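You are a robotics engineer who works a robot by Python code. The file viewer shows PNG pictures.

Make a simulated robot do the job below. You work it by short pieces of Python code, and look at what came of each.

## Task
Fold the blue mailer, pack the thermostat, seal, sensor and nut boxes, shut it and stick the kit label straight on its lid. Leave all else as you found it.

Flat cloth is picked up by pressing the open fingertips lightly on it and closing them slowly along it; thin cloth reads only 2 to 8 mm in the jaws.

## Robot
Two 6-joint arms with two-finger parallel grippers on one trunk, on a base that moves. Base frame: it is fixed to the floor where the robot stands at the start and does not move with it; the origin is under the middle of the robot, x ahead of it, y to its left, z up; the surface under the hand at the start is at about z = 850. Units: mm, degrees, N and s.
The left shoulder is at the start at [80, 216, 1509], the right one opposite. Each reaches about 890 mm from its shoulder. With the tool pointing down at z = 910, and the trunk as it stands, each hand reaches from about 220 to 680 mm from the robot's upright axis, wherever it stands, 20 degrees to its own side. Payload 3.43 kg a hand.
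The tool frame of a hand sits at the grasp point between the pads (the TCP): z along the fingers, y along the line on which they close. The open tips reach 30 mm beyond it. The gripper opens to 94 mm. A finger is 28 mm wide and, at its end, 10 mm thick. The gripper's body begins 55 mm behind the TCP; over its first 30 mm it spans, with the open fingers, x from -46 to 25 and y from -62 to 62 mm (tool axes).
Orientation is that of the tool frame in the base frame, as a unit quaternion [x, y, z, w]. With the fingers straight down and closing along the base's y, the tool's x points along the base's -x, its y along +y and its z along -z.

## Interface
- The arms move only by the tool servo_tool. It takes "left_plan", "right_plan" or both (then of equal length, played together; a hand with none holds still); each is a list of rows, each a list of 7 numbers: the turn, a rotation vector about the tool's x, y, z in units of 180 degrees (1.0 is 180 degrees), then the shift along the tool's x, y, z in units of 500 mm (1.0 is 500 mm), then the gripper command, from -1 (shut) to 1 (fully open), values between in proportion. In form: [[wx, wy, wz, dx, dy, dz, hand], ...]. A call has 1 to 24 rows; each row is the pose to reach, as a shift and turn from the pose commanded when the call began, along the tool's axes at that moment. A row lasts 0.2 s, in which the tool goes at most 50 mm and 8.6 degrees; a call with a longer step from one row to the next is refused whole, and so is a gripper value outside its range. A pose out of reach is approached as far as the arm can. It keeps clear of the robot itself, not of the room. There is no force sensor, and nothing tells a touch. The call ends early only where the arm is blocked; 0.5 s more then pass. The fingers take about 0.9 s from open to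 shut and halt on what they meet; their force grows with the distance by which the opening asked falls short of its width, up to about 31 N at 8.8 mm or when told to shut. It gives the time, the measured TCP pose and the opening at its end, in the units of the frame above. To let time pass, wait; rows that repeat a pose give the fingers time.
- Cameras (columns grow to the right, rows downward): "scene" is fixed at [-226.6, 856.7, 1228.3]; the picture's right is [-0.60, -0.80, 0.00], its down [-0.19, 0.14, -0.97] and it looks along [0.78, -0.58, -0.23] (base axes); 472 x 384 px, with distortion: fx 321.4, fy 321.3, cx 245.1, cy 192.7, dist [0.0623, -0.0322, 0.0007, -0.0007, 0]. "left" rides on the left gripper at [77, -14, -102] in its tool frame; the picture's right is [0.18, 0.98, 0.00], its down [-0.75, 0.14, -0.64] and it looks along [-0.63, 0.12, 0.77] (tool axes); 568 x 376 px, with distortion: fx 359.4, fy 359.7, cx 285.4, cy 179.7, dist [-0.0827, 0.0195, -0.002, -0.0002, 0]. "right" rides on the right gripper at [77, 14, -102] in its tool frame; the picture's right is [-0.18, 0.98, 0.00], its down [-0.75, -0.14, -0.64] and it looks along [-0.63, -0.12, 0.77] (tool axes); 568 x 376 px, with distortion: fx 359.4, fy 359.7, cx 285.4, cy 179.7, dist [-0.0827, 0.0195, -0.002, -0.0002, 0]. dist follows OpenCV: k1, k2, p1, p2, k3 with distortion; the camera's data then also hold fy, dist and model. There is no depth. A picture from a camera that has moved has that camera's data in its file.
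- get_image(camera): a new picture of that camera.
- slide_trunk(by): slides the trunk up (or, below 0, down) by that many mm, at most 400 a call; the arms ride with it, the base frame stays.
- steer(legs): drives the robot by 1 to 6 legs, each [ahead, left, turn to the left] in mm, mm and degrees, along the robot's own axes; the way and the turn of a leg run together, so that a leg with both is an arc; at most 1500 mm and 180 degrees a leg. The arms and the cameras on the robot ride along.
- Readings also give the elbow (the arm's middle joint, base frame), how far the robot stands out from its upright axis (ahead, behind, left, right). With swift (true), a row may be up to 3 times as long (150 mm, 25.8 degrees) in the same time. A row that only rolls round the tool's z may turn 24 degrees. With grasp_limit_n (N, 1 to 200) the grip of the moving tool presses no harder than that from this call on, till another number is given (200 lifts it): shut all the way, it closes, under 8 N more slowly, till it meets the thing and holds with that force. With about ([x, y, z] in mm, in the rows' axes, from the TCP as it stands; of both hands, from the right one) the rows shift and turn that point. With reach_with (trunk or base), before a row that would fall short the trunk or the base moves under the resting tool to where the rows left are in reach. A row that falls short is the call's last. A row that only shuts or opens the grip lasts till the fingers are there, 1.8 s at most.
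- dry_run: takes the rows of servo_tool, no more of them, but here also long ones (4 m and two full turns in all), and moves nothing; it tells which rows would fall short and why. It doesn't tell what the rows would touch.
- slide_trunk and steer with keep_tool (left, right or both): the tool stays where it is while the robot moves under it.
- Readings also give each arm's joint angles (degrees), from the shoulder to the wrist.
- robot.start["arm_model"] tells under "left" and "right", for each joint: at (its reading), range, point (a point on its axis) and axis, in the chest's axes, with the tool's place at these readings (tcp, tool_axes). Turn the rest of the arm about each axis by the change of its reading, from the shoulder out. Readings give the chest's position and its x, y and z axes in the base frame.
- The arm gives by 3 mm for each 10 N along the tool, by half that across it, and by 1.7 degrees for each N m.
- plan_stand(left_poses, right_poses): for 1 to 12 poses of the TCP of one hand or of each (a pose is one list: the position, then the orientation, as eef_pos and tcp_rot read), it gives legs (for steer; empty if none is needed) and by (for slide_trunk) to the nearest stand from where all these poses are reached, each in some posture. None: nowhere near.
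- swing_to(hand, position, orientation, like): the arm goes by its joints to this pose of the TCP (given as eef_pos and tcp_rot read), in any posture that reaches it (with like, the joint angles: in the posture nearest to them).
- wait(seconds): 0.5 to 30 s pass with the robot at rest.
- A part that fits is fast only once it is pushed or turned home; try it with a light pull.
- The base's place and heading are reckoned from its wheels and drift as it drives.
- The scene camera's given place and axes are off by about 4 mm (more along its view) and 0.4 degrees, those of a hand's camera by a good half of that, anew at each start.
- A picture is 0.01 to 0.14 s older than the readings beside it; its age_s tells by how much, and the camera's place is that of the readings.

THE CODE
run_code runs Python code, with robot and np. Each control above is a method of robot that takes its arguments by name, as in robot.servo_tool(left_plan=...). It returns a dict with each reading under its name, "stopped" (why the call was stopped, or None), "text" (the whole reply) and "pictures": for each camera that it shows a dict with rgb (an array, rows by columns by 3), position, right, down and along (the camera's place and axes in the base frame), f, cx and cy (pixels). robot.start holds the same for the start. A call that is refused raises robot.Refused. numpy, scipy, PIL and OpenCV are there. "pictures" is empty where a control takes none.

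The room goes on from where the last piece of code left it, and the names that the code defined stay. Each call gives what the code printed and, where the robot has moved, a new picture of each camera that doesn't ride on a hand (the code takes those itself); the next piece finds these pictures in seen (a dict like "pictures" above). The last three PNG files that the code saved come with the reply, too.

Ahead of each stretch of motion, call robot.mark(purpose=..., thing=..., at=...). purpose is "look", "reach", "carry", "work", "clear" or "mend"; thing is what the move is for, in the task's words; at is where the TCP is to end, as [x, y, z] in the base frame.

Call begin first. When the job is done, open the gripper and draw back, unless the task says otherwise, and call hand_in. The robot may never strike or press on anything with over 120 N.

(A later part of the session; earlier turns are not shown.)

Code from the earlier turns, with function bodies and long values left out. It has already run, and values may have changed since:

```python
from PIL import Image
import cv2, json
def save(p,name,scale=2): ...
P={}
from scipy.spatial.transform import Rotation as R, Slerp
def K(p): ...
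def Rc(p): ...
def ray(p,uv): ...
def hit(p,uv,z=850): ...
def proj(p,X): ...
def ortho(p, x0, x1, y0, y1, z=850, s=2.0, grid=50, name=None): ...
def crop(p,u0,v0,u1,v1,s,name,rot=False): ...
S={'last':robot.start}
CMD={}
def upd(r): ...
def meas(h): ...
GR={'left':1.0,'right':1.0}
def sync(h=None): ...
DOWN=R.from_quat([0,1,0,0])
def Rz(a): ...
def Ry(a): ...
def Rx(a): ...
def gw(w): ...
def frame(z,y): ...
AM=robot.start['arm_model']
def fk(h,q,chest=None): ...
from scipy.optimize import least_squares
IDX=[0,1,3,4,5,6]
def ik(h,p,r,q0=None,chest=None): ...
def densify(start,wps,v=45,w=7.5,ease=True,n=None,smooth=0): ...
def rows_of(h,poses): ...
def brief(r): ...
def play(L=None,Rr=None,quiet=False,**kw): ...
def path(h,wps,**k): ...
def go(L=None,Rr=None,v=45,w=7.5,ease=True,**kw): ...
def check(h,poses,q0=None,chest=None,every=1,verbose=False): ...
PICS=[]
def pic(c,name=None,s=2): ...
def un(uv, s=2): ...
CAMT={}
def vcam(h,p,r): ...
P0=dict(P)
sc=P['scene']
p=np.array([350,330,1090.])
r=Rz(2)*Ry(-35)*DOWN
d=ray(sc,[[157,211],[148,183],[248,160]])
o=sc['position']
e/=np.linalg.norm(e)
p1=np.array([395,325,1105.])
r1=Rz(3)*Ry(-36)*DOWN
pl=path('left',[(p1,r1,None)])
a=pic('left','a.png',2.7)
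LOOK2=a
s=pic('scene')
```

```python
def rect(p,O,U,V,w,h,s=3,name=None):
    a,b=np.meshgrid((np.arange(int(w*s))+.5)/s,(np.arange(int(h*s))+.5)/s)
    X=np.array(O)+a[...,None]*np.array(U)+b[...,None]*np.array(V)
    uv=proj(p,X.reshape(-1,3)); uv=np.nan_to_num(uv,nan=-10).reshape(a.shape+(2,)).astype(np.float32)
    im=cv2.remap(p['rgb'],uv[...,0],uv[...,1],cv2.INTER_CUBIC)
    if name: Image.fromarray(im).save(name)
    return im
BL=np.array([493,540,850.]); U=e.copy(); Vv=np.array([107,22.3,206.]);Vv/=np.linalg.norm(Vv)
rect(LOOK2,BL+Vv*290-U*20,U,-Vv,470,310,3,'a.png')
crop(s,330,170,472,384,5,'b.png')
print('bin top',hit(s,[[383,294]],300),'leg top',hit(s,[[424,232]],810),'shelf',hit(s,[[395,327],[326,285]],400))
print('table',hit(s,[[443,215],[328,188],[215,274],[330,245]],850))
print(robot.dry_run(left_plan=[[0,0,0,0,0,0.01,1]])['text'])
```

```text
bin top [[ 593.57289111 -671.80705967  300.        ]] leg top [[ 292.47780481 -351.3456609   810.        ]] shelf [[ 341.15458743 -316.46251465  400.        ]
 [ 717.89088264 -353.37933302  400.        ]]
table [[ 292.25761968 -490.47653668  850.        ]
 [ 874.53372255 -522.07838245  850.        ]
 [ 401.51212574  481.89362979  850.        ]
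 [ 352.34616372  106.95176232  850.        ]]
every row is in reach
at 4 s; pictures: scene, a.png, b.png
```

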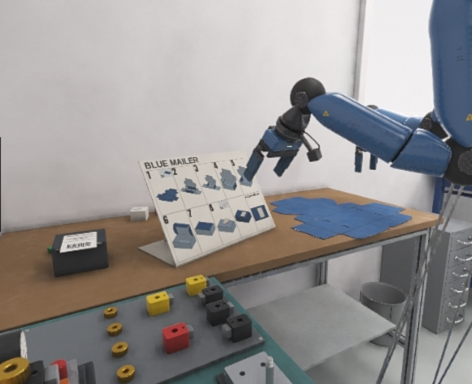

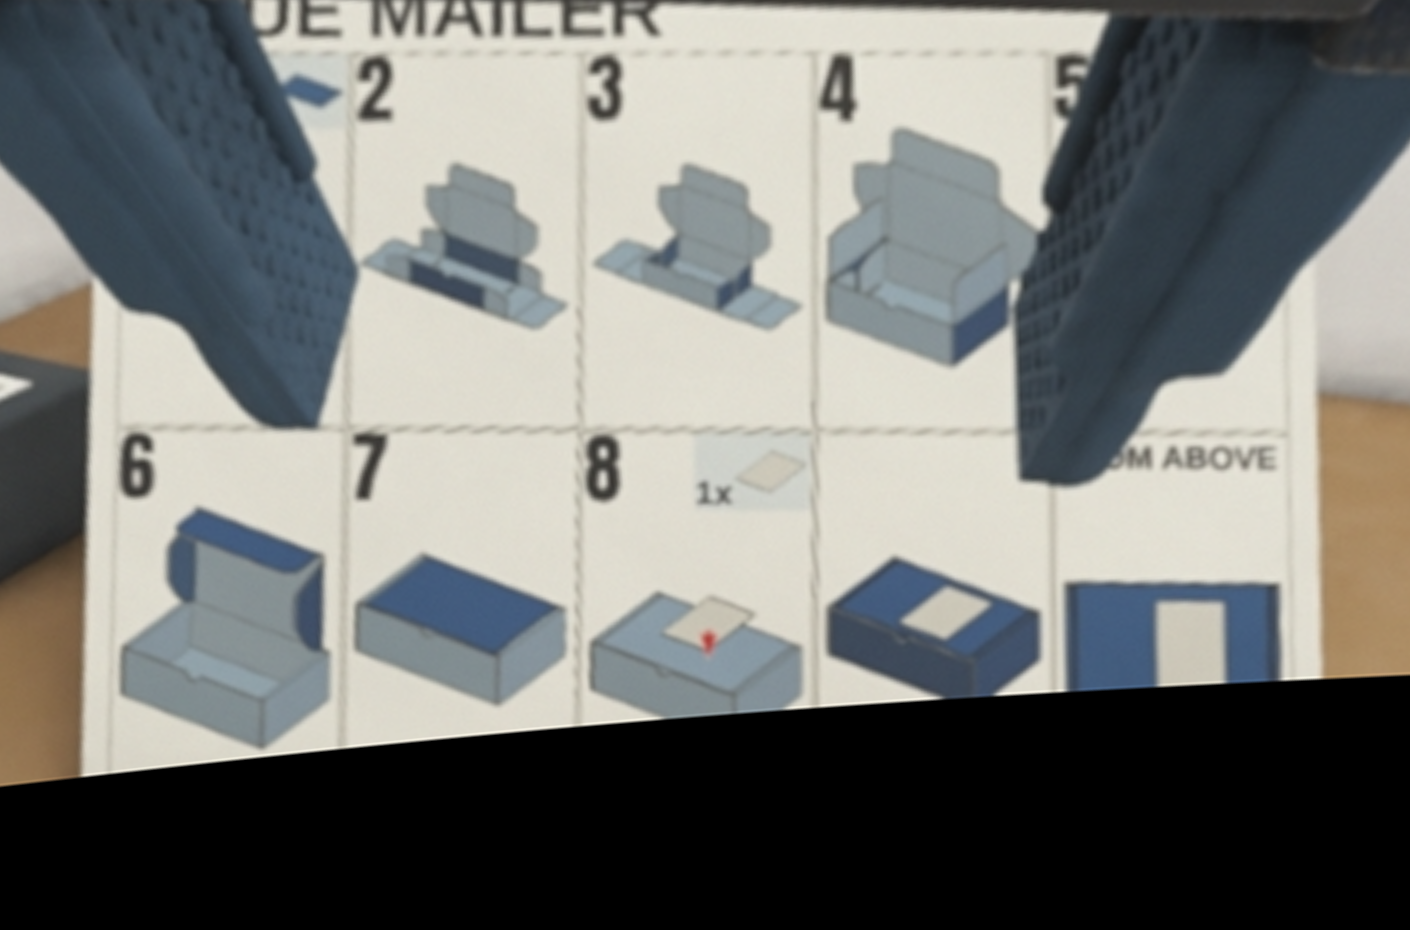

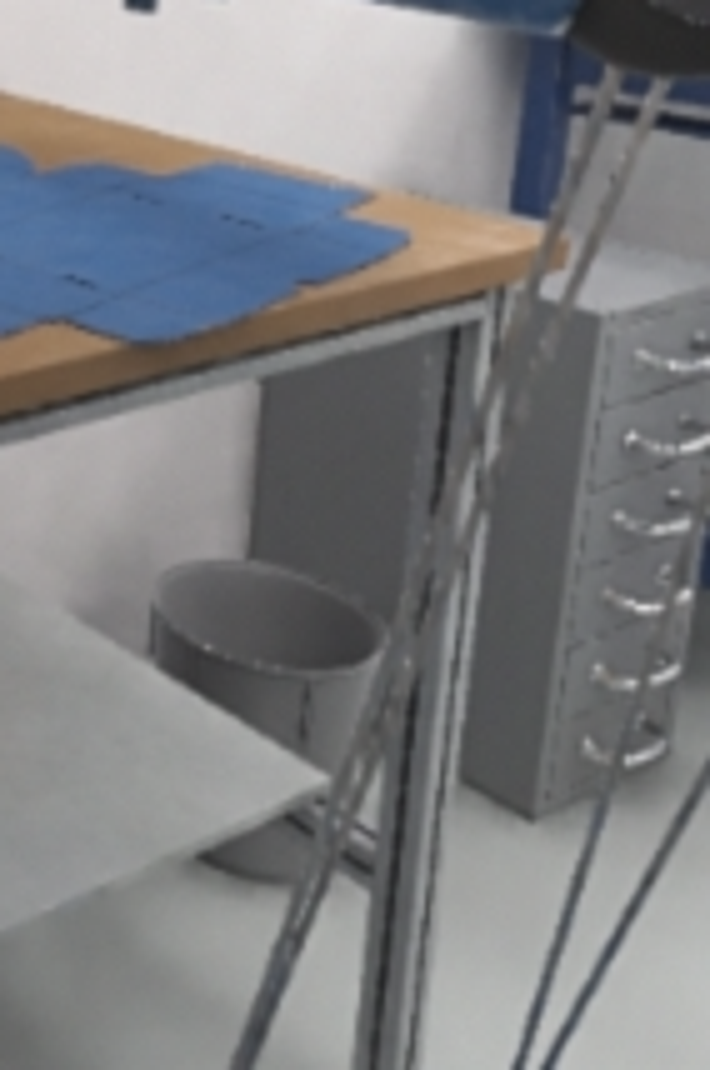

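```python
# occlusion mask of the open gripper (raw left picture)
def gmask(h):
    m=np.zeros((376,568),np.uint8)
    if h=='left':
        for poly in [[(0,215),(40,190),(150,70),(173,75),(172,135),(145,215),(400,247),(380,163),(402,113),(420,118),(505,245),(545,335),(568,376),(0,376)]]:
            cv2.fillPoly(m,[np.array(poly)],1)
    else:
        cv2.fillPoly(m,[np.array([(15,376),(35,275),(60,248),(150,116),(166,115),(188,165),(165,250),(420,217),(393,135),(394,75),(418,73),(455,108),(520,190),(550,225),(568,376)])],1)
    return m
GM={h:gmask(h) for h in ['left','right']}
outl=np.array([[335,0],[345,-370],[420,-375],[425,-455],[575,-460],[578,-380],[648,-370],[650,-290],[715,-350],[775,-348],[795,-280],[860,-270],[850,-70],[785,-70],[760,0],[700,5],[635,-60],[625,10],[550,15],[545,95],[398,90],[400,5]])
def preview(h,p,r,polys):
    c=vcam(h,np.array(p,float),r); im=np.dstack([GM[h]*120]*3).astype(np.uint8).copy()
    for pl_ in polys:
        uv=proj(c,pl_); uv=uv[~np.isnan(uv[:,0])]
        cv2.polylines(im,[np.clip(uv,-3000,3000).astype(np.int32)],True,(0,160,255),1)
    return im[::-1,::-1]
O3=np.c_[outl,np.full(len(outl),852)]
B3=np.array([[410,-70,852],[425,-300,852],[575,-300,852],[560,-65,852]])
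FL=np.array([[300,-300,150],[300,300,150],[0,300,150],[0,-300,150]])
ims=[]
for p,r in [([420,60,1150],Rz(-75)*DOWN),([450,80,1170],Rz(-80)*Ry(-8)*DOWN),([380,-30,1130],Rz(-40)*DOWN),([350,-100,1130],Rz(-10)*DOWN)]:
    print(ik('left',np.array(p),r)); ims.append(preview('left',p,r,[O3,B3,FL]))
Image.fromarray(np.vstack([np.hstack(ims[:2]),np.hstack(ims[2:])])).save('a.png')
```

```text
(array([-2.45719196e+01,  3.41961427e+00,  0.00000000e+00,  1.25414540e+02,
        1.65749539e-02, -1.15000000e+02, -5.04245182e+01]), np.float64(57.480252388092126))
(array([ -16.07658123,    6.80666839,    0.        ,  125.00158923,
          9.53328129, -115.        ,  -57.85467969]), np.float64(53.63929259590249))
(array([-3.93122152e+01,  5.95432353e+00,  0.00000000e+00,  1.19865589e+02,
        1.95714127e-02, -1.15000000e+02, -6.84074084e-01]), np.float64(45.35997056075456))
(array([-4.94760545e+01,  1.08523772e+01,  0.00000000e+00,  1.13924489e+02,
        1.99159989e-02, -1.15000000e+02,  3.94795168e+01]), np.float64(41.55075041741491))
at 4 s; pictures: a.png
```

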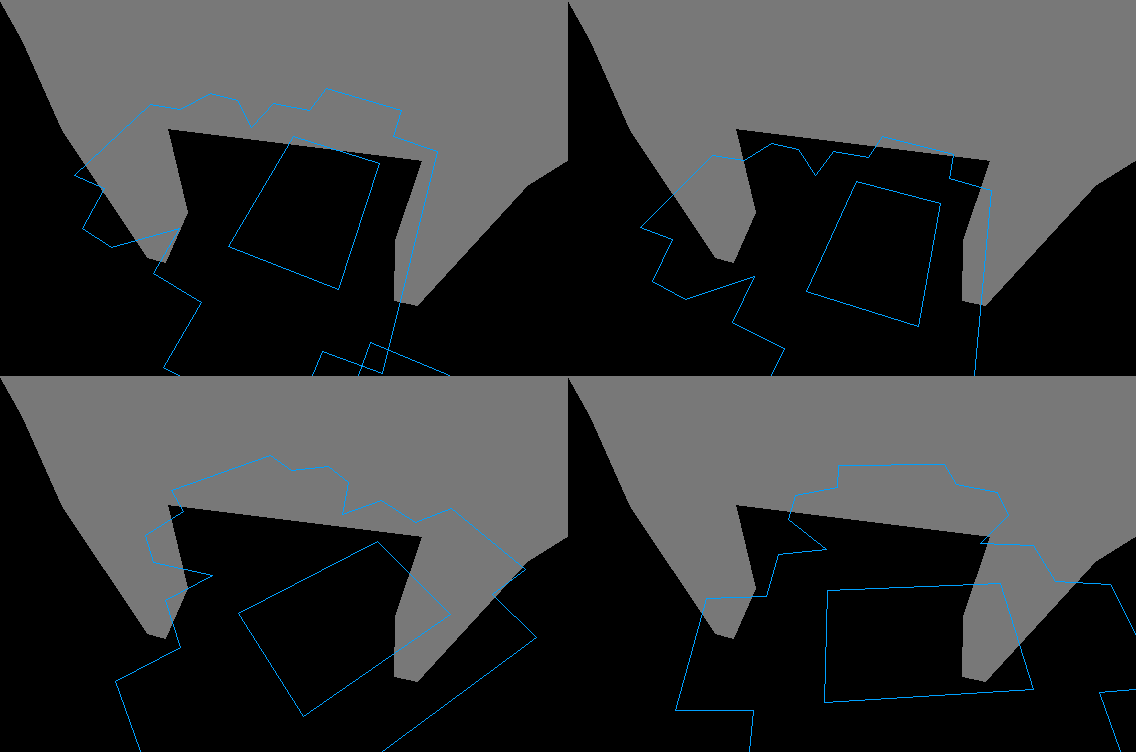

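```python
np.set_printoptions(suppress=True,precision=1,linewidth=160)
ims=[]
for p,r in [([440,120,1070],Rz(-75)*Ry(-10)*DOWN),([440,80,1100],Ry(-10)*Rz(-75)*Ry(-8)*DOWN),([400,60,1060],Rz(-65)*Ry(-5)*DOWN),([330,-60,1060],Rz(-20)*Ry(-5)*DOWN)]:
    print(ik('left',np.array(p),r)); ims.append(preview('left',p,r,[O3,B3,FL]))
Image.fromarray(np.vstack([np.hstack(ims[:2]),np.hstack(ims[2:])])).save('a.png')
```

```text
(array([  -9.9,    3.7,    0. ,  115.6,   10. , -114.8,  -60.6]), np.float64(1.1672988762554527e-08))
(array([ -18.8,    2.5,    0. ,  122.4,    3.7, -111. ,  -55.2]), np.float64(1.0437298225697826e-11))
(array([ -24. ,    1.2,    0. ,  117.2,    3.6, -114.5,  -39.4]), np.float64(3.860500574378788e-13))
(array([ -49.2,    3.3,    0. ,  114.7,   -2.6, -113.6,   28. ]), np.float64(8.341153910535191e-12))
at 4 s; pictures: a.png
```

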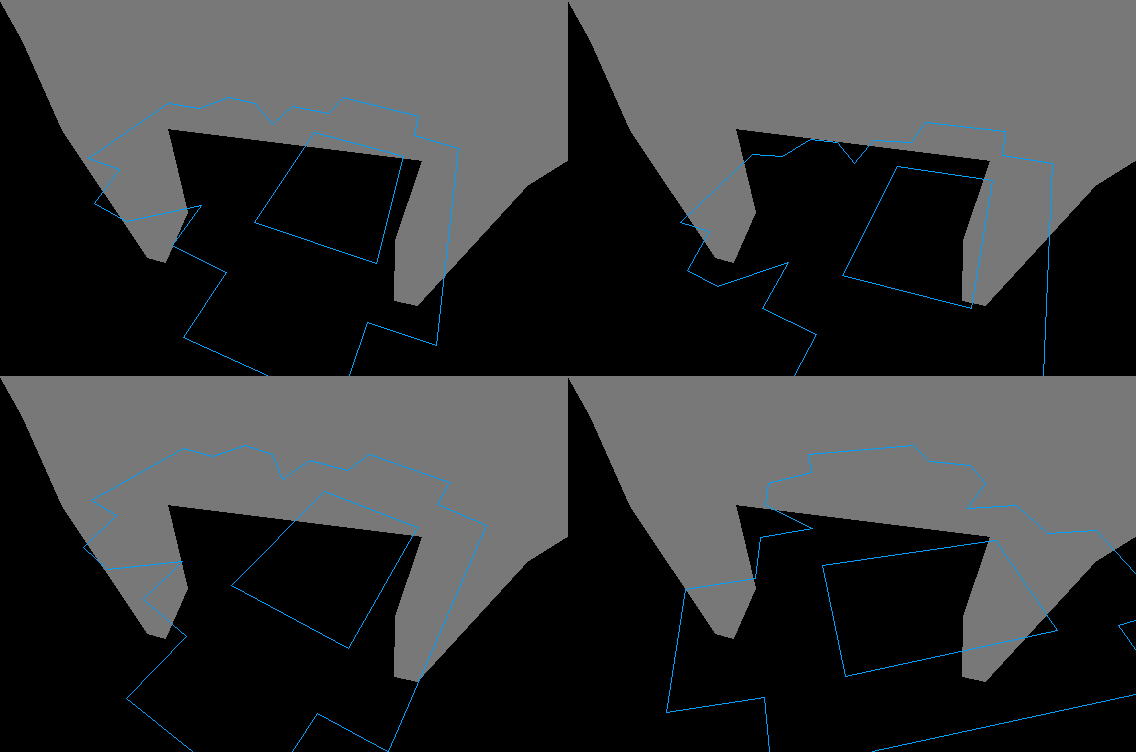

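```python
p1=np.array([405,125,1070.]); r1=Ry(-3)*Rz(-78)*Ry(-8)*DOWN
pl=path('left',[(p1,r1,None)]); check('left',pl)
robot.mark(purpose='reach',thing='blue mailer',at=p1.tolist())
play(pl)
a=pic('left','a.png',2.5); LOOK3=a
ortho(a,250,850,-400,150,z=852,s=2,name='b.png')
```

```text
left worst 0.0 min [ -11.  -18.    0.  123.    7. -114.  -63.] max [ 27.  -2.   0. 137.  15. -86. -24.] maxstep 4.0
t=6.7 stop=None
 l [ 406.6  125.  1070.1] w=94.1 err=[1.6 0.  0.1] 0.2deg q=[ -12.   -2.    0.  122.    7. -114.  -64.]
 r [ 569.1 -370.  1035. ] w=94.1 err=[ 0.3 -0.1 -0.4] 0.0deg q=[  18.   27.    0.   77.   -0. -103.  -18.]
at 7 s; pictures: scene, a.png, b.png
```

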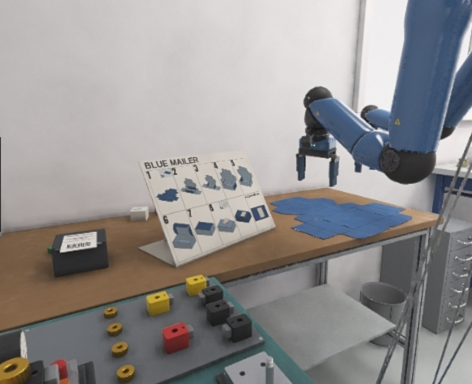

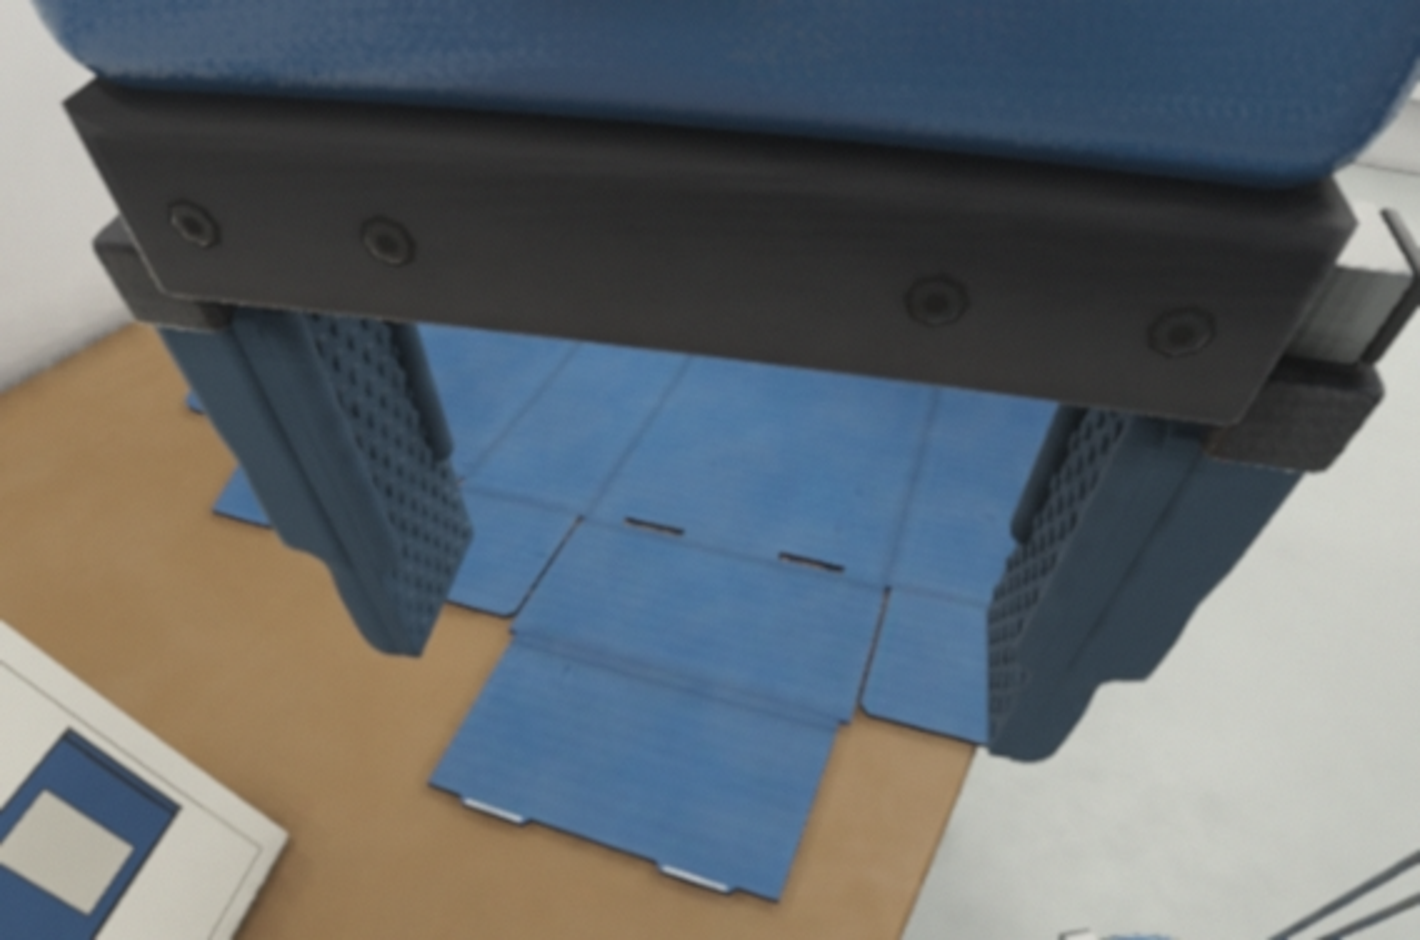

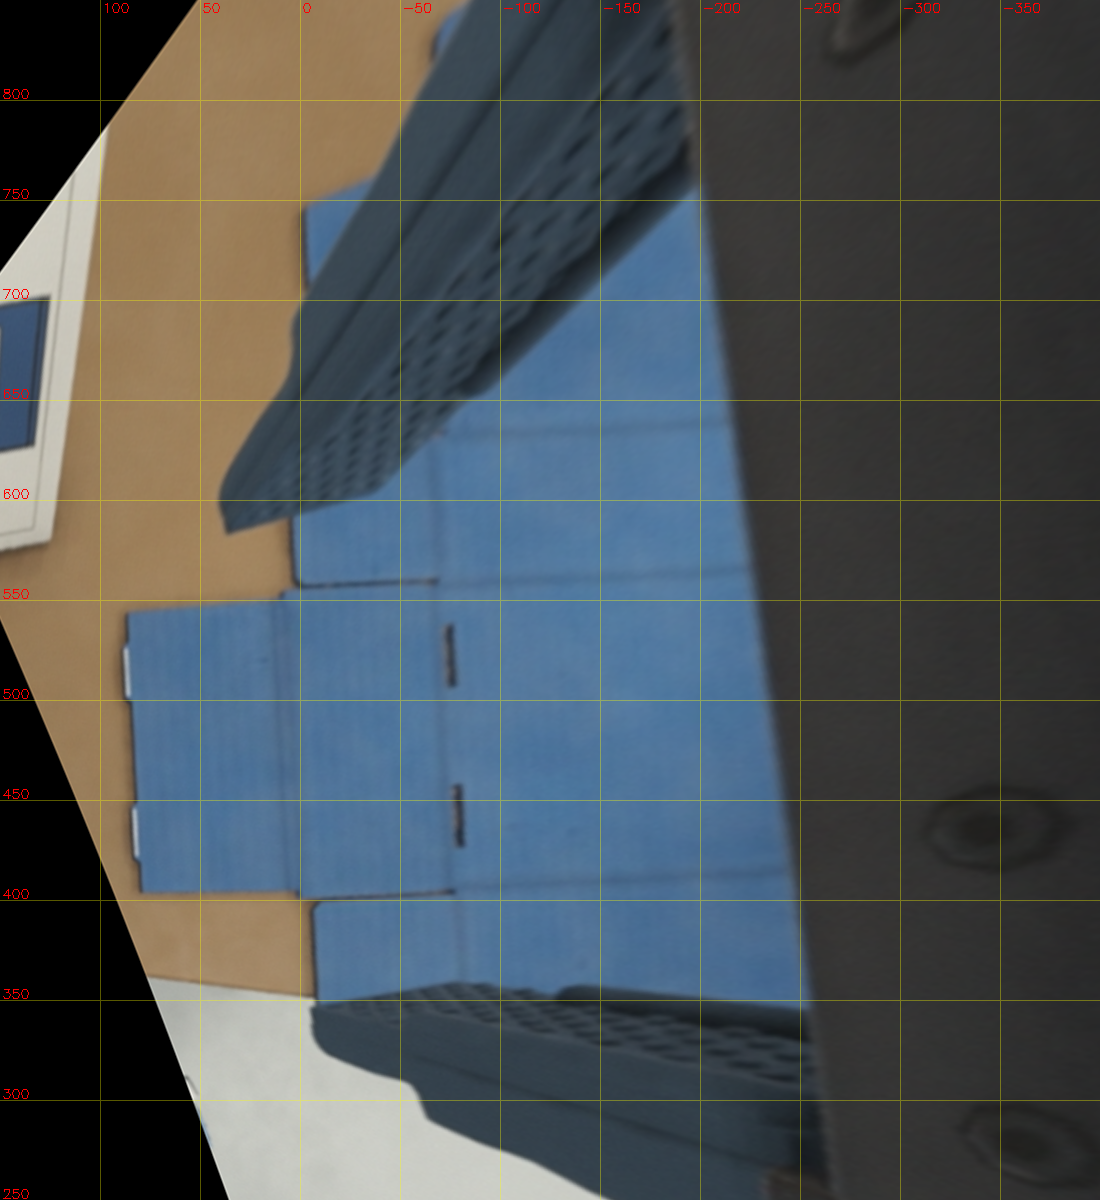

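```python
for z in [50,150,250]: print(z,hit(LOOK3,un([[1065,935],[1150,935],[1290,938]],2.5),z))
crop(LOOK3,0,0,200,60,6,'a.png',rot=True)
ortho(LOOK3,380,660,-120,110,z=852,s=4.5,grid=20,name='b.png')
print(LOOK3['position'])
for uv in [[289,834]]:
    print(hit(LOOK3,un(uv,2.5),850))
print('table edge',hit(LOOK3,un([[976,747],[899,938]],2.5),850))
print('right edge',hit(P0['right'],[[97,0],[185,248]],850))
```

```text
50 [[ 157.1 -349.5   50. ]
 [  59.6 -385.2   50. ]
 [-102.9 -440.    50. ]]
150 [[ 176.2 -298.9  150. ]
 [  87.5 -331.5  150. ]
 [ -60.4 -381.3  150. ]]
250 [[ 195.2 -248.4  250. ]
 [ 115.3 -277.7  250. ]
 [ -17.9 -322.6  250. ]]
[ 368.6  211.1 1159.1]
[[581.  124.2 850. ]]
table edge [[351.2  -7.9 850. ]
 [361.9  75.6 850. ]]
right edge [[ 530.  -506.6  850. ]
 [ 817.5 -544.4  850. ]]
at 7 s; pictures: a.png, b.png
```

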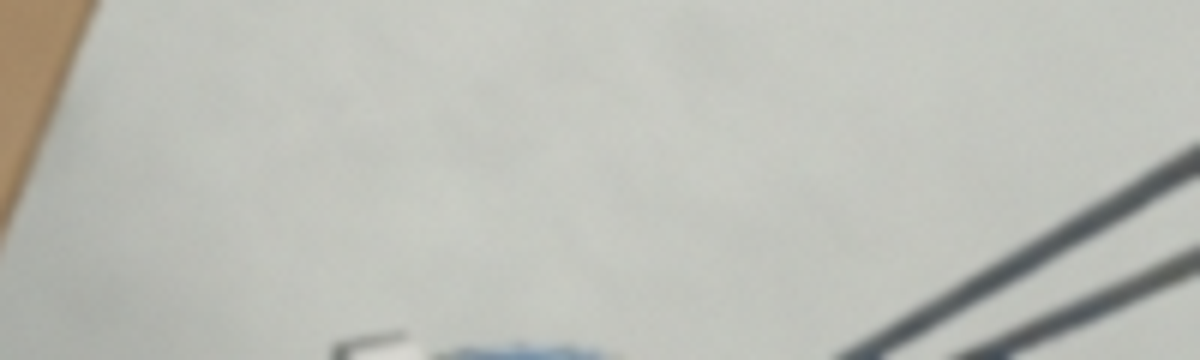

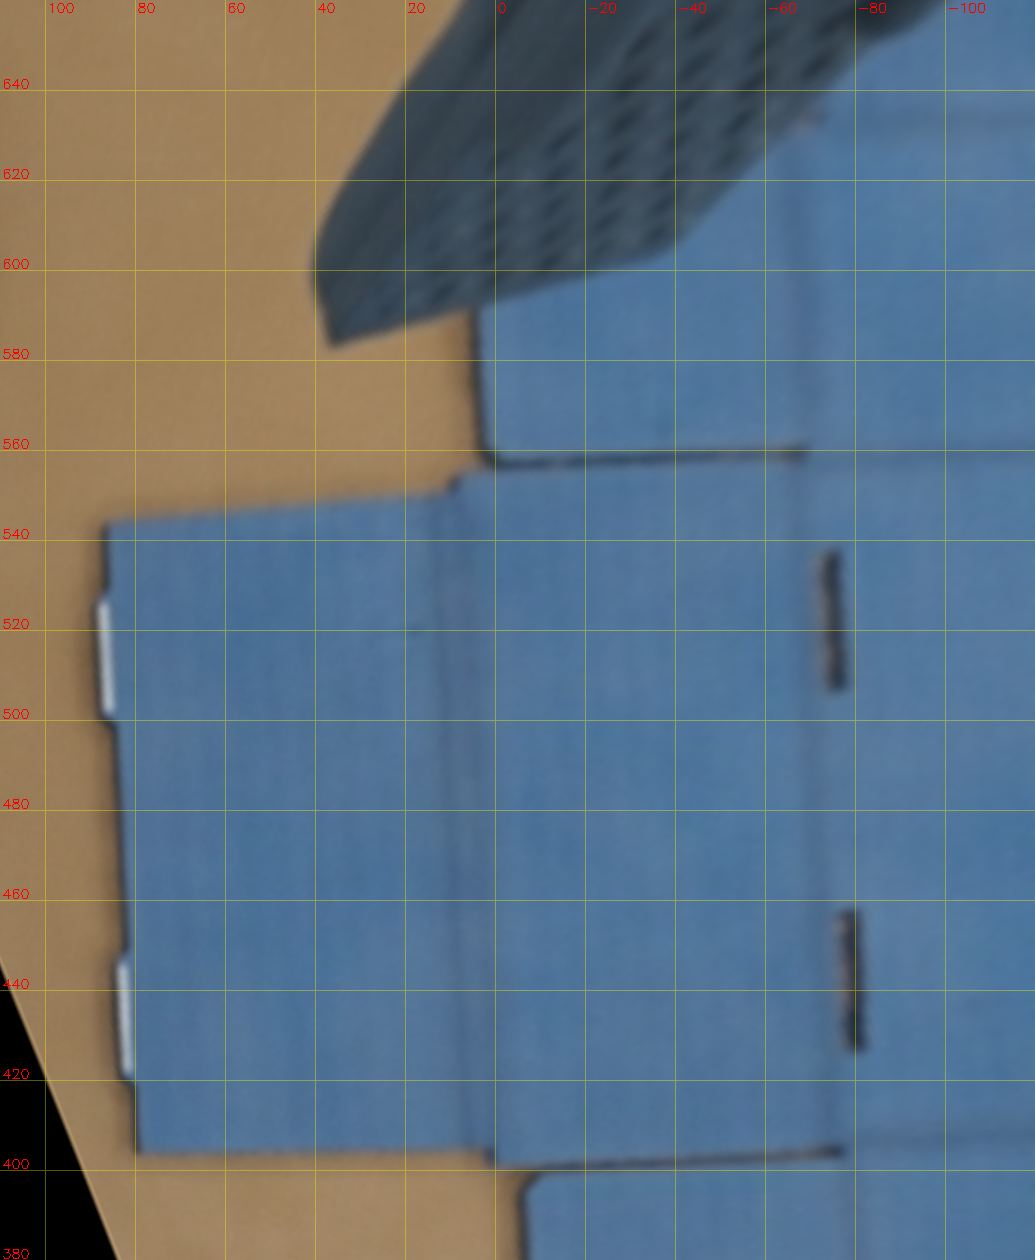

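```python
BOX={'O':np.array([447.6,-188.4,850.]),'th':2.9}
def B(u,v,z): return BOX['O']+Rz(BOX['th']).apply([u,v,z])
def BR(r): return Rz(BOX['th'])*r
def toB(p): return Rz(-BOX['th']).apply(np.array(p)-BOX['O'])
def at(pt,r,off=(0,0,30)):
    """TCP pose so that tool point off lies at box point pt; r in box axes"""
    rr=BR(r); return B(*pt)-rr.apply(off),rr
def arc(r_,phi,u0=76.3,sg=1): return u0+sg*r_*np.cos(np.radians(phi)), 1.5+r_*np.sin(np.radians(phi))
KP={'left':[],'right':[]}
KP['left'].append(('hold',at((-50,30,3),Ry(-40)*DOWN,(14,0,30))))
KP['right'].append(('scoop',at((240,-178,0),Rx(3)*DOWN,(0,-47,30))))
KP['right'].append(('scoop2',at((237,-168,30),Rx(50)*DOWN,(0,-47,30))))
for phi in [35,60,90,110,130]:
    u,z=arc(163,phi); KP['right'].append(('phi%d'%phi,at((u,-135,z),Ry(-phi)*Rx(78)*DOWN)))
KP['right'].append(('hold',at((5,-60,3),Rx(15)*DOWN)))
KP['right'].append(('holdup',at((0,-60,110),Rx(15)*DOWN)))
KP['right'].append(('ear',at((90,-150,30),DOWN)))
KP['right'].append(('wing',at((0,-275,0),Rx(3)*DOWN,(0,-47,30))))
KP['right'].append(('wingup',at((0,-120,100),Rx(20)*DOWN)))
KP['right'].append(('wingin',at((0,-60,90),DOWN)))
KP['left'].append(('hook',at((-140,40,-12),Ry(-45)*DOWN)))
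KP['left'].append(('hook2',at((-45,40,55),Ry(-45)*DOWN)))
KP['left'].append(('ear',at((90,150,30),DOWN)))
KP['left'].append(('earup',at((-90,150,90),DOWN)))
KP['left'].append(('wing',at((0,275,0),Rx(-3)*DOWN,(0,47,30))))
KP['left'].append(('wingup',at((0,120,100),Rx(-20)*DOWN)))
KP['left'].append(('wingin',at((0,60,90),DOWN)))
for bx,by,dz in [(40,-140,-70),(50,-130,-50)]:
    ch=(np.array([1.2+bx,by,1507.3+dz]),np.eye(3)); print(bx,by,dz)
    for h in KP:
        q=[0,20,0,80,0,-90,0]
        for n,(p,r) in KP[h]:
            q,e=ik(h,p,r,q,ch); print('  ',h,n,np.round(p),np.round(q),round(e,1))
```

```text
40 -140 -70
   left hold [ 388. -161.  885.] [-61. -12.   0. 103. -37. -74.  69.] 0.0
   left hook [ 285. -157.  859.] [-86. -17.   0. 100. -45. -84.  94.] 0.0
   left hook2 [ 379. -152.  926.] [-64. -15.   0. 111. -42. -78.  70.] 0.0
   left ear [530. -34. 910.] [ -15.   11.    0.   90.    0. -101.   18.] 0.0
   left earup [350. -43. 970.] [ -27.  -13.    0.  128.    0. -115.   30.] 0.0
   left wing [436.  41. 882.] [ -4.  -6.   0. 106.   3. -99.   8.] 0.0
   left wingup [441. -58. 978.] [ -11.   -3.    0.  117.   20. -108.   22.] 0.0
   left wingin [ 445. -128.  970.] [ -32.    6.    0.  107.    0. -114.   35.] 0.0
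   right scoop [ 694. -309.  882.] [ -4.  43.   0.  33.   3. -76.  -0.] 0.0
   right scoop2 [ 692. -337.  935.] [ 13.  52.   0.  12.  47. -83. -29.] 12.3
   right phi35 [ 662. -342.  950.] [ 20.  45.   0.  12.  73. -93. -70.] 24.7
   right phi60 [ 608. -345.  996.] [  23.   28.    0.   48.   80. -103.  -77.] 0.0
   right phi90 [ 526. -349. 1014.] [  28.   12.    0.   71.   88. -108.  -97.] 0.0
   right phi110 [ 471. -352. 1003.] [  32.    5.    0.   75.   90. -114. -119.] 0.0
   right phi130 [ 423. -354.  972.] [  35.   -0.    0.   74.   90. -115. -144.] 19.7
   right hold [ 456. -256.  882.] [ -8.  -2.   0. 100.  15. -96.   7.] 0.0
   right holdup [ 451. -256.  989.] [  -8.   -0.    0.  117.   17. -115.   12.] 0.0
   right ear [ 545. -334.  910.] [  -3.   11.    0.   90.   -0. -101.    0.] 0.0
   right wing [ 459. -418.  882.] [  12.   -2.    0.  101.    3. -100.  -15.] 0.0
   right wingup [ 454. -318.  978.] [   6.   -1.    0.  115.   22. -115.    1.] 1.5
   right wingin [ 451. -248.  970.] [ -18.    1.    0.  114.    0. -115.   15.] 0.0
50 -130 -50
   left hold [ 388. -161.  885.] [-64. -11.   0.  98. -38. -73.  74.] 0.0
   left hook [ 285. -157.  859.] [-88. -15.   0.  94. -45. -83.  98.] 0.0
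   left hook2 [ 379. -152.  926.] [-67. -14.   0. 106. -43. -77.  74.] 0.0
   left ear [530. -34. 910.] [-17.  10.   0.  89.   0. -98.  20.] 0.0
   left earup [350. -43. 970.] [ -30.  -15.    0.  125.    0. -111.   33.] 0.0
   left wing [436.  41. 882.] [ -6.  -8.   0. 103.   3. -95.  10.] 0.0
   left wingup [441. -58. 978.] [ -14.   -5.    0.  116.   20. -104.   22.] 0.0
   left wingin [ 445. -128.  970.] [ -34.    5.    0.  105.    0. -110.   37.] 0.0
   right scoop [ 694. -309.  882.] [ -3.  42.   0.  31.   3. -73.  -1.] 0.0
   right scoop2 [ 692. -337.  935.] [ 14.  50.   0.  12.  47. -82. -31.] 15.6
   right phi35 [ 662. -342.  950.] [ 21.  44.   0.  12.  72. -92. -72.] 30.5
   right phi60 [ 608. -345.  996.] [  24.   29.    0.   42.   79. -103.  -82.] 0.0
   right phi90 [ 526. -349. 1014.] [  30.   12.    0.   67.   86. -110. -102.] 0.0
   right phi110 [ 471. -352. 1003.] [  34.    6.    0.   71.   88. -115. -123.] 2.8
   right phi130 [ 423. -354.  972.] [  37.    0.    0.   70.   87. -115. -148.] 27.8
   right hold [ 456. -256.  882.] [ -6.  -4.   0.  98.  15. -93.   5.] 0.0
   right holdup [ 451. -256.  989.] [  -6.   -3.    0.  116.   16. -112.   10.] 0.0
   right ear [ 545. -334.  910.] [ -2.   9.   0.  89.  -0. -98.  -1.] 0.0
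   right wing [ 459. -418.  882.] [ 14.  -3.   0.  98.   3. -96. -17.] 0.0
   right wingup [ 454. -318.  978.] [   7.   -3.    0.  113.   21. -113.   -2.] 0.0
   right wingin [ 451. -248.  970.] [ -17.   -2.    0.  113.    0. -111.   14.] 0.0
at 7 s; pictures: none, as the robot has not moved
```

```python
def lidrot(phi,psi,al): return Ry(-phi)*Rz(psi)*Rx(al)*DOWN
for bx,by,dz in [(40,-185,-110),(40,-185,-60)]:
    ch=(np.array([1.2+bx,by,1507.3+dz]),np.eye(3)); print(bx,by,dz)
    q=[0,20,0,80,0,-90,0]
    L=[('scoop',at((235,-178,0),Rx(3)*DOWN,(0,-47,30))),('s2',at((233,-168,30),lidrot(8,0,45),(0,-47,30))),('s3',at((230,-155,55),lidrot(18,-5,65),(0,-47,30)))]
    for phi,psi,al in [(38,-10,80),(60,-10,82),(90,-10,85),(110,0,88),(130,5,90)]:
        u,z=arc(160,phi); L.append(('phi%d'%phi,at((u,-135,z),lidrot(phi,psi,al))))
    for n,(p,r) in L:
        q,e=ik('right',p,r,q,ch); print('  ',n,np.round(p),np.round(q),round(e,1))
    q=[0,20,0,80,0,-90,0]
    for n,(p,r) in KP['left']:
        q,e=ik('left',p,r,q,ch); print('  L',n,np.round(p),np.round(q),round(e,1))
```

```text
40 -185 -110
   scoop [ 689. -309.  882.] [ -8.  40.   0.  47.   3. -87.   5.] 0.0
   s2 [ 681. -333.  934.] [  8.  34.   0.  55.  45. -92. -14.] 0.0
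   s3 [ 668. -340.  957.] [ 14.  31.   0.  53.  68. -91. -27.] 0.0
   phi38 [ 651. -342.  951.] [ 16.  34.   0.  32.  86. -94. -61.] 0.0
   phi60 [ 606. -345.  988.] [  18.   23.    0.   55.   93. -100.  -71.] 0.0
   phi90 [ 530. -349. 1006.] [  21.   13.    0.   68.   98. -109.  -94.] 0.0
   phi110 [ 477. -352. 1001.] [  24.    6.    0.   83.   90. -115. -111.] 0.0
   phi130 [ 428. -355.  976.] [  27.   -2.    0.   91.   85. -115. -133.] 7.1
  L hold [ 388. -161.  885.] [-56. -18.   0. 115. -34. -76.  61.] 0.0
  L hook [ 285. -157.  859.] [-84. -25.   0. 113. -45. -87.  90.] 0.0
  L hook2 [ 379. -152.  926.] [-59. -21.   0. 122. -39. -79.  62.] 0.0
  L ear [530. -34. 910.] [  -9.   10.    0.   98.    0. -109.   12.] 0.0
  L earup [350. -43. 970.] [ -18.  -17.    0.  137.    0. -115.   21.] 18.6
  L wing [436.  41. 882.] [   4.   -6.    0.  112.    3. -106.   -0.] 0.0
  L wingup [441. -58. 978.] [  -3.   -3.    0.  124.   22. -115.   17.] 7.9
  L wingin [ 445. -128.  970.] [ -26.    2.    0.  118.    0. -115.   29.] 20.5
40 -185 -60
   scoop [ 689. -309.  882.] [ -8.  45.   0.  28.   3. -72.   4.] 0.0
   s2 [ 681. -333.  934.] [  8.  38.   0.  40.  46. -83. -22.] 0.0
   s3 [ 668. -340.  957.] [ 14.  36.   0.  35.  68. -86. -39.] 0.0
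   phi38 [ 651. -342.  951.] [ 16.  40.   0.  13.  85. -90. -75.] 16.7
   phi60 [ 606. -345.  988.] [  18.   29.    0.   33.   90. -100.  -86.] 0.0
   phi90 [ 530. -349. 1006.] [  21.   17.    0.   54.   94. -110. -106.] 0.0
   phi110 [ 477. -352. 1001.] [  24.    8.    0.   72.   86. -114. -121.] 0.0
   phi130 [ 428. -355.  976.] [  27.    0.    0.   79.   80. -115. -144.] 2.7
  L hold [ 388. -161.  885.] [-56. -18.   0. 106. -36. -69.  66.] 0.0
  L hook [ 285. -157.  859.] [-84. -23.   0. 103. -46. -81.  96.] 0.0
  L hook2 [ 379. -152.  926.] [-59. -21.   0. 113. -41. -72.  68.] 0.0
  L ear [530. -34. 910.] [  -9.    9.    0.   91.    0. -100.   12.] 0.0
  L earup [350. -43. 970.] [ -18.  -16.    0.  129.    0. -112.   21.] 0.0
  L wing [436.  41. 882.] [  4.  -7.   0. 104.   3. -97.  -1.] 0.0
  L wingup [441. -58. 978.] [  -3.   -4.    0.  117.   21. -109.   14.] 0.0
  L wingin [ 445. -128.  970.] [ -26.    3.    0.  110.    0. -113.   29.] 0.0
at 7 s; pictures: none, as the robot has not moved
```

```python
robot.mark(purpose='reach',thing='blue mailer',at=[445,-60,975])
r=robot.steer(legs=[[40,-185,0]],keep_tool='right'); upd(r); sync(); print(r['text'])
a=pic('left'); LOOK4=a
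ortho(a,280,900,-560,-40,z=852,s=1.8,name='a.png')
b=pic('right'); LOOK4R=b
```

```text
time: 11.2
left_eef_pos: [446.1, -67.6, 1069.8]
left_tcp_rot: [0.632, 0.771, -0.027, 0.074]
left_gripper_width: 94.1
left_joint angles: [-11.4, -2.3, 0.0, 122.4, 7.3, -113.9, -63.4]
left_elbow: [140.8, 20.3, 1146.0]
right_eef_pos: [567.9, -378.6, 1035.1]
right_tcp_rot: [0.005, 1.0, 0.0, 0.001]
right_gripper_width: 94.1
right_joint angles: [-3.9, 16.5, 0.0, 92.5, -0.1, -109.0, 3.9]
right_elbow: [254.2, -396.9, 1172.1]
trunk travel left (down, up): [-840.0, 0.0]
robot x, y, heading: [36.5, -192.1, -0.5]
stands out: [576.0, 374.0, 339.0, 338.0]
chest position: [38.1, -190.4, 1507.7]
chest axes: [[1.0, -0.0096, 0.0001], [0.0096, 1.0, -0.0002], [-0.0001, 0.0002, 1.0]]
at 11 s; pictures: scene, a.png
```

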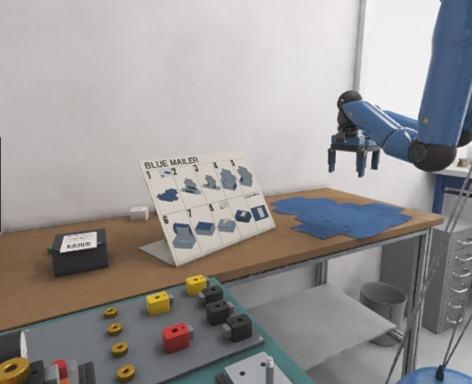

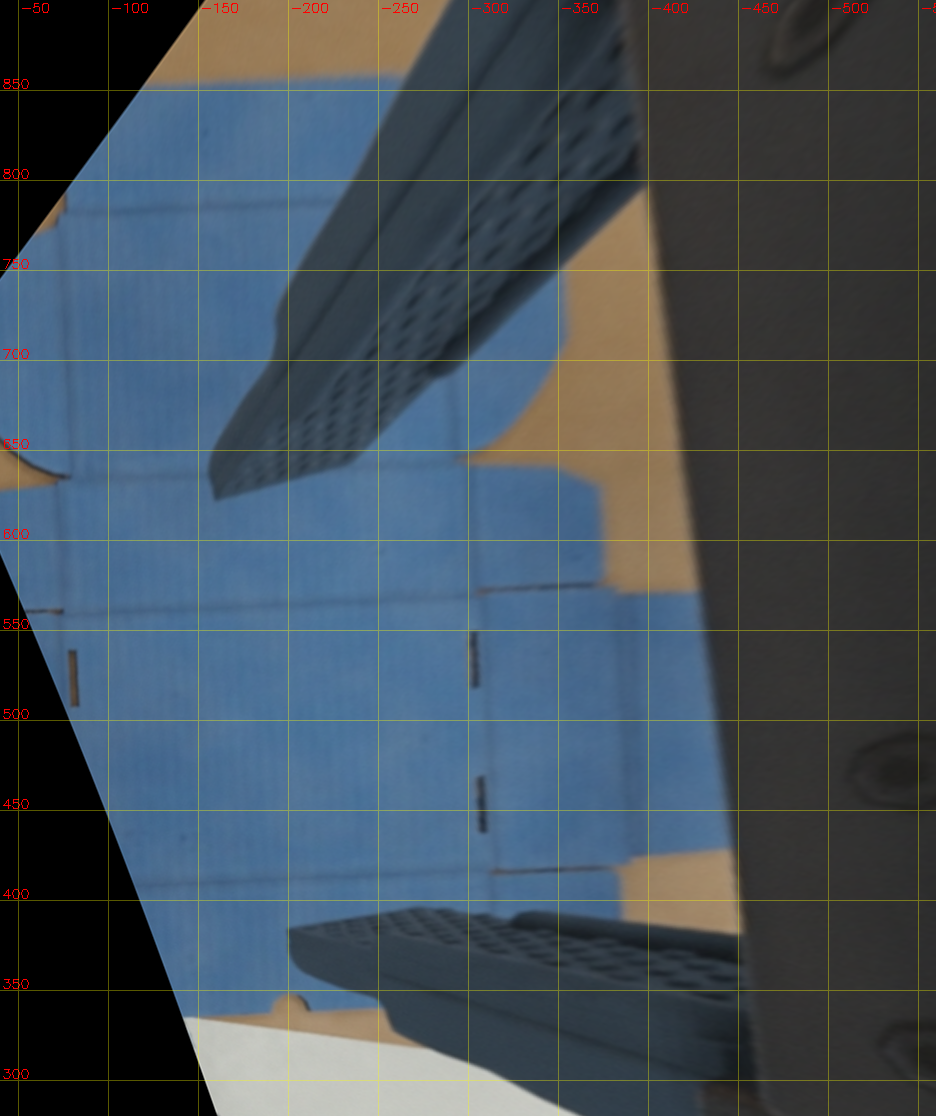

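```python
BOX['O']=np.array([488.3,-193.8,850.]); BOX['th']=2.65
HOLD=Ry(-40)*DOWN
p2,r2=at((-30,30,1),HOLD,(14,0,30)); p1=p2+[0,0,14]
robot.mark(purpose='reach',thing='blue mailer',at=p2.tolist())
r=robot.slide_trunk(by=-95); upd(r); sync(); brief(r)
pl=path('left',[(p1,r2,None),(p2,r2,None,7)]); check('left',pl)
r=play(pl); print(r['chest position'],r['trunk travel left (down, up)'])
p,rr=meas('left'); print([toB(p+rr.apply([14,y,30])) for y in (-52,52)])
a=pic('left','a.png'); b=pic('right','b.png')
```

```text
t=12.9 stop=None
 l [445.8 -68.1 976.3] w=94.1 err=[0. 0. 0.] 0.0deg q=[ -12.   -2.    0.  122.    7. -114.  -63.]
 r [ 567.5 -380.6  940.7] w=94.1 err=[0. 0. 0.] 0.0deg q=[  -4.   16.    0.   93.   -0. -109.    4.]
left worst 0.0 min [ -44.  -15.    0.  107.  -31. -111.  -60.] max [-12.  -3.   0. 123.   7. -68.  53.] maxstep 12.0
t=16.2 stop=None
 l [ 449.3 -164.2  884.3] w=94.1 err=[0.9 1.4 1.3] 0.4deg q=[-45. -12.   0. 107. -31. -68.  53.]
 r [ 565.6 -379.   940.7] w=94.1 err=[-1.9  1.6  0. ] 0.2deg q=[  -4.   16.    0.   92.   -0. -109.    4.]
[37.1, -189.8, 1413.7] [-745.0, 95.0]
[array([-28.8, -20.7,   2.5]), array([-28.8,  83.3,   2.3])]
at 16 s; pictures: scene, a.png, b.png
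```

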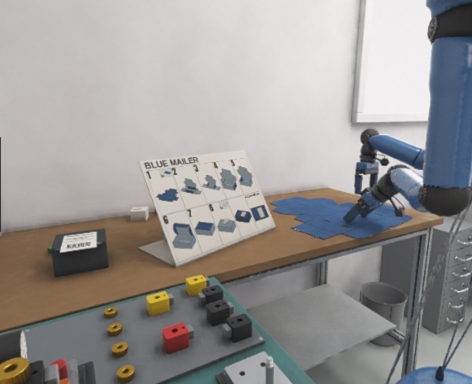

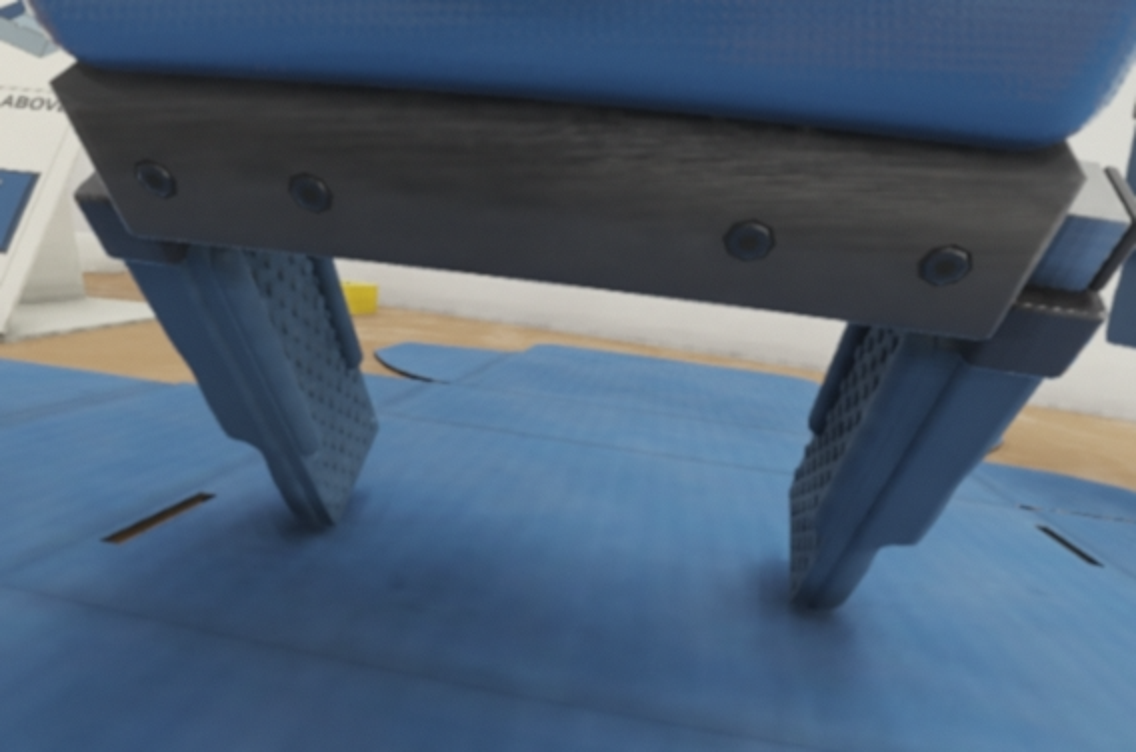

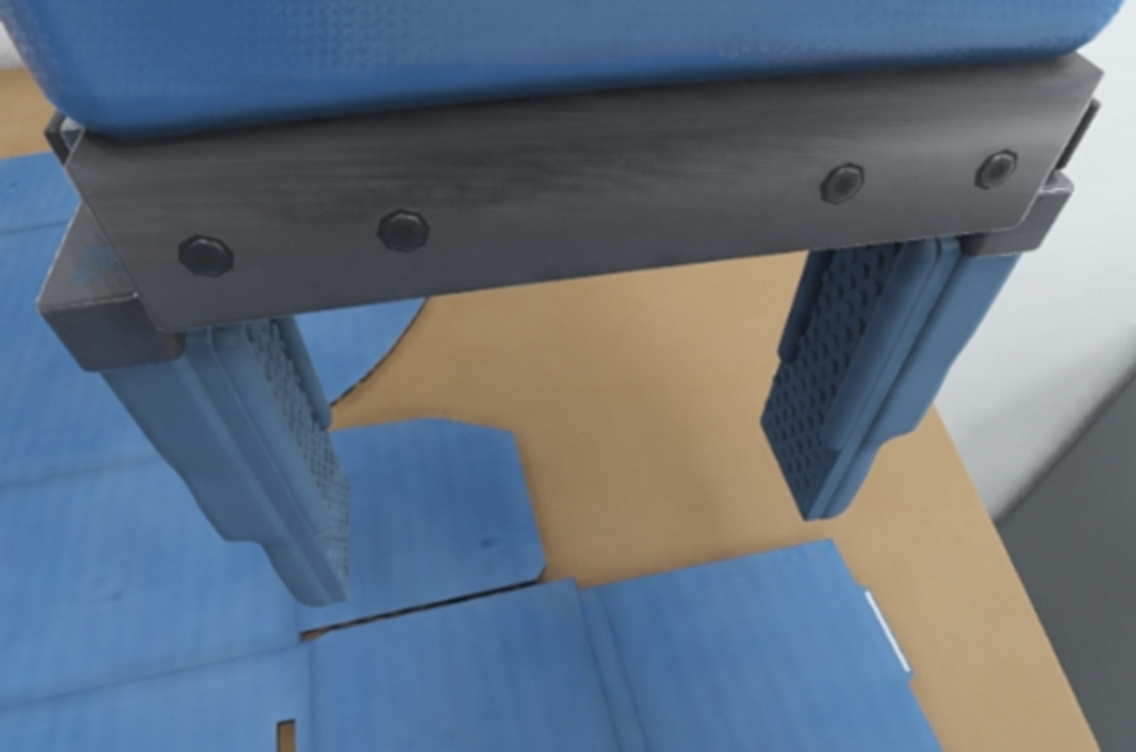

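```python
pa,ra=at((-30,30,-0.5),HOLD,(14,0,30)); pb,_=at((-70,30,-0.5),HOLD,(14,0,30))
robot.mark(purpose='work',thing='blue mailer',at=pb.tolist())
pl=path('left',[(pa,ra,None,5)],ease=False)+densify((pa,ra,1),[(pb,ra,None,12)])
r=play(pl)
p,rr=meas('left'); print([toB(p+rr.apply([14,y,30])) for y in (-52,52)])
a=pic('left','a.png'); b=pic('right')
ortho(b,500,760,-500,-240,z=852.5,s=4,grid=20,name='b.png')
```

```text
t=17.8 stop=None
 l [ 410.7 -168.8  885.1] w=94.0 err=[ 2.3 -1.3  3.6] 1.0deg q=[-52. -16.   0. 110. -34. -71.  60.]
 r [ 566.1 -379.3  940.2] w=94.1 err=[-1.4  1.3 -0.5] 0.0deg q=[  -4.   16.    0.   92.   -0. -109.    4.]
[array([-67.4, -23.5,   3.4]), array([-67.2,  80.5,   3.2])]
at 18 s; pictures: scene, a.png, b.png
```

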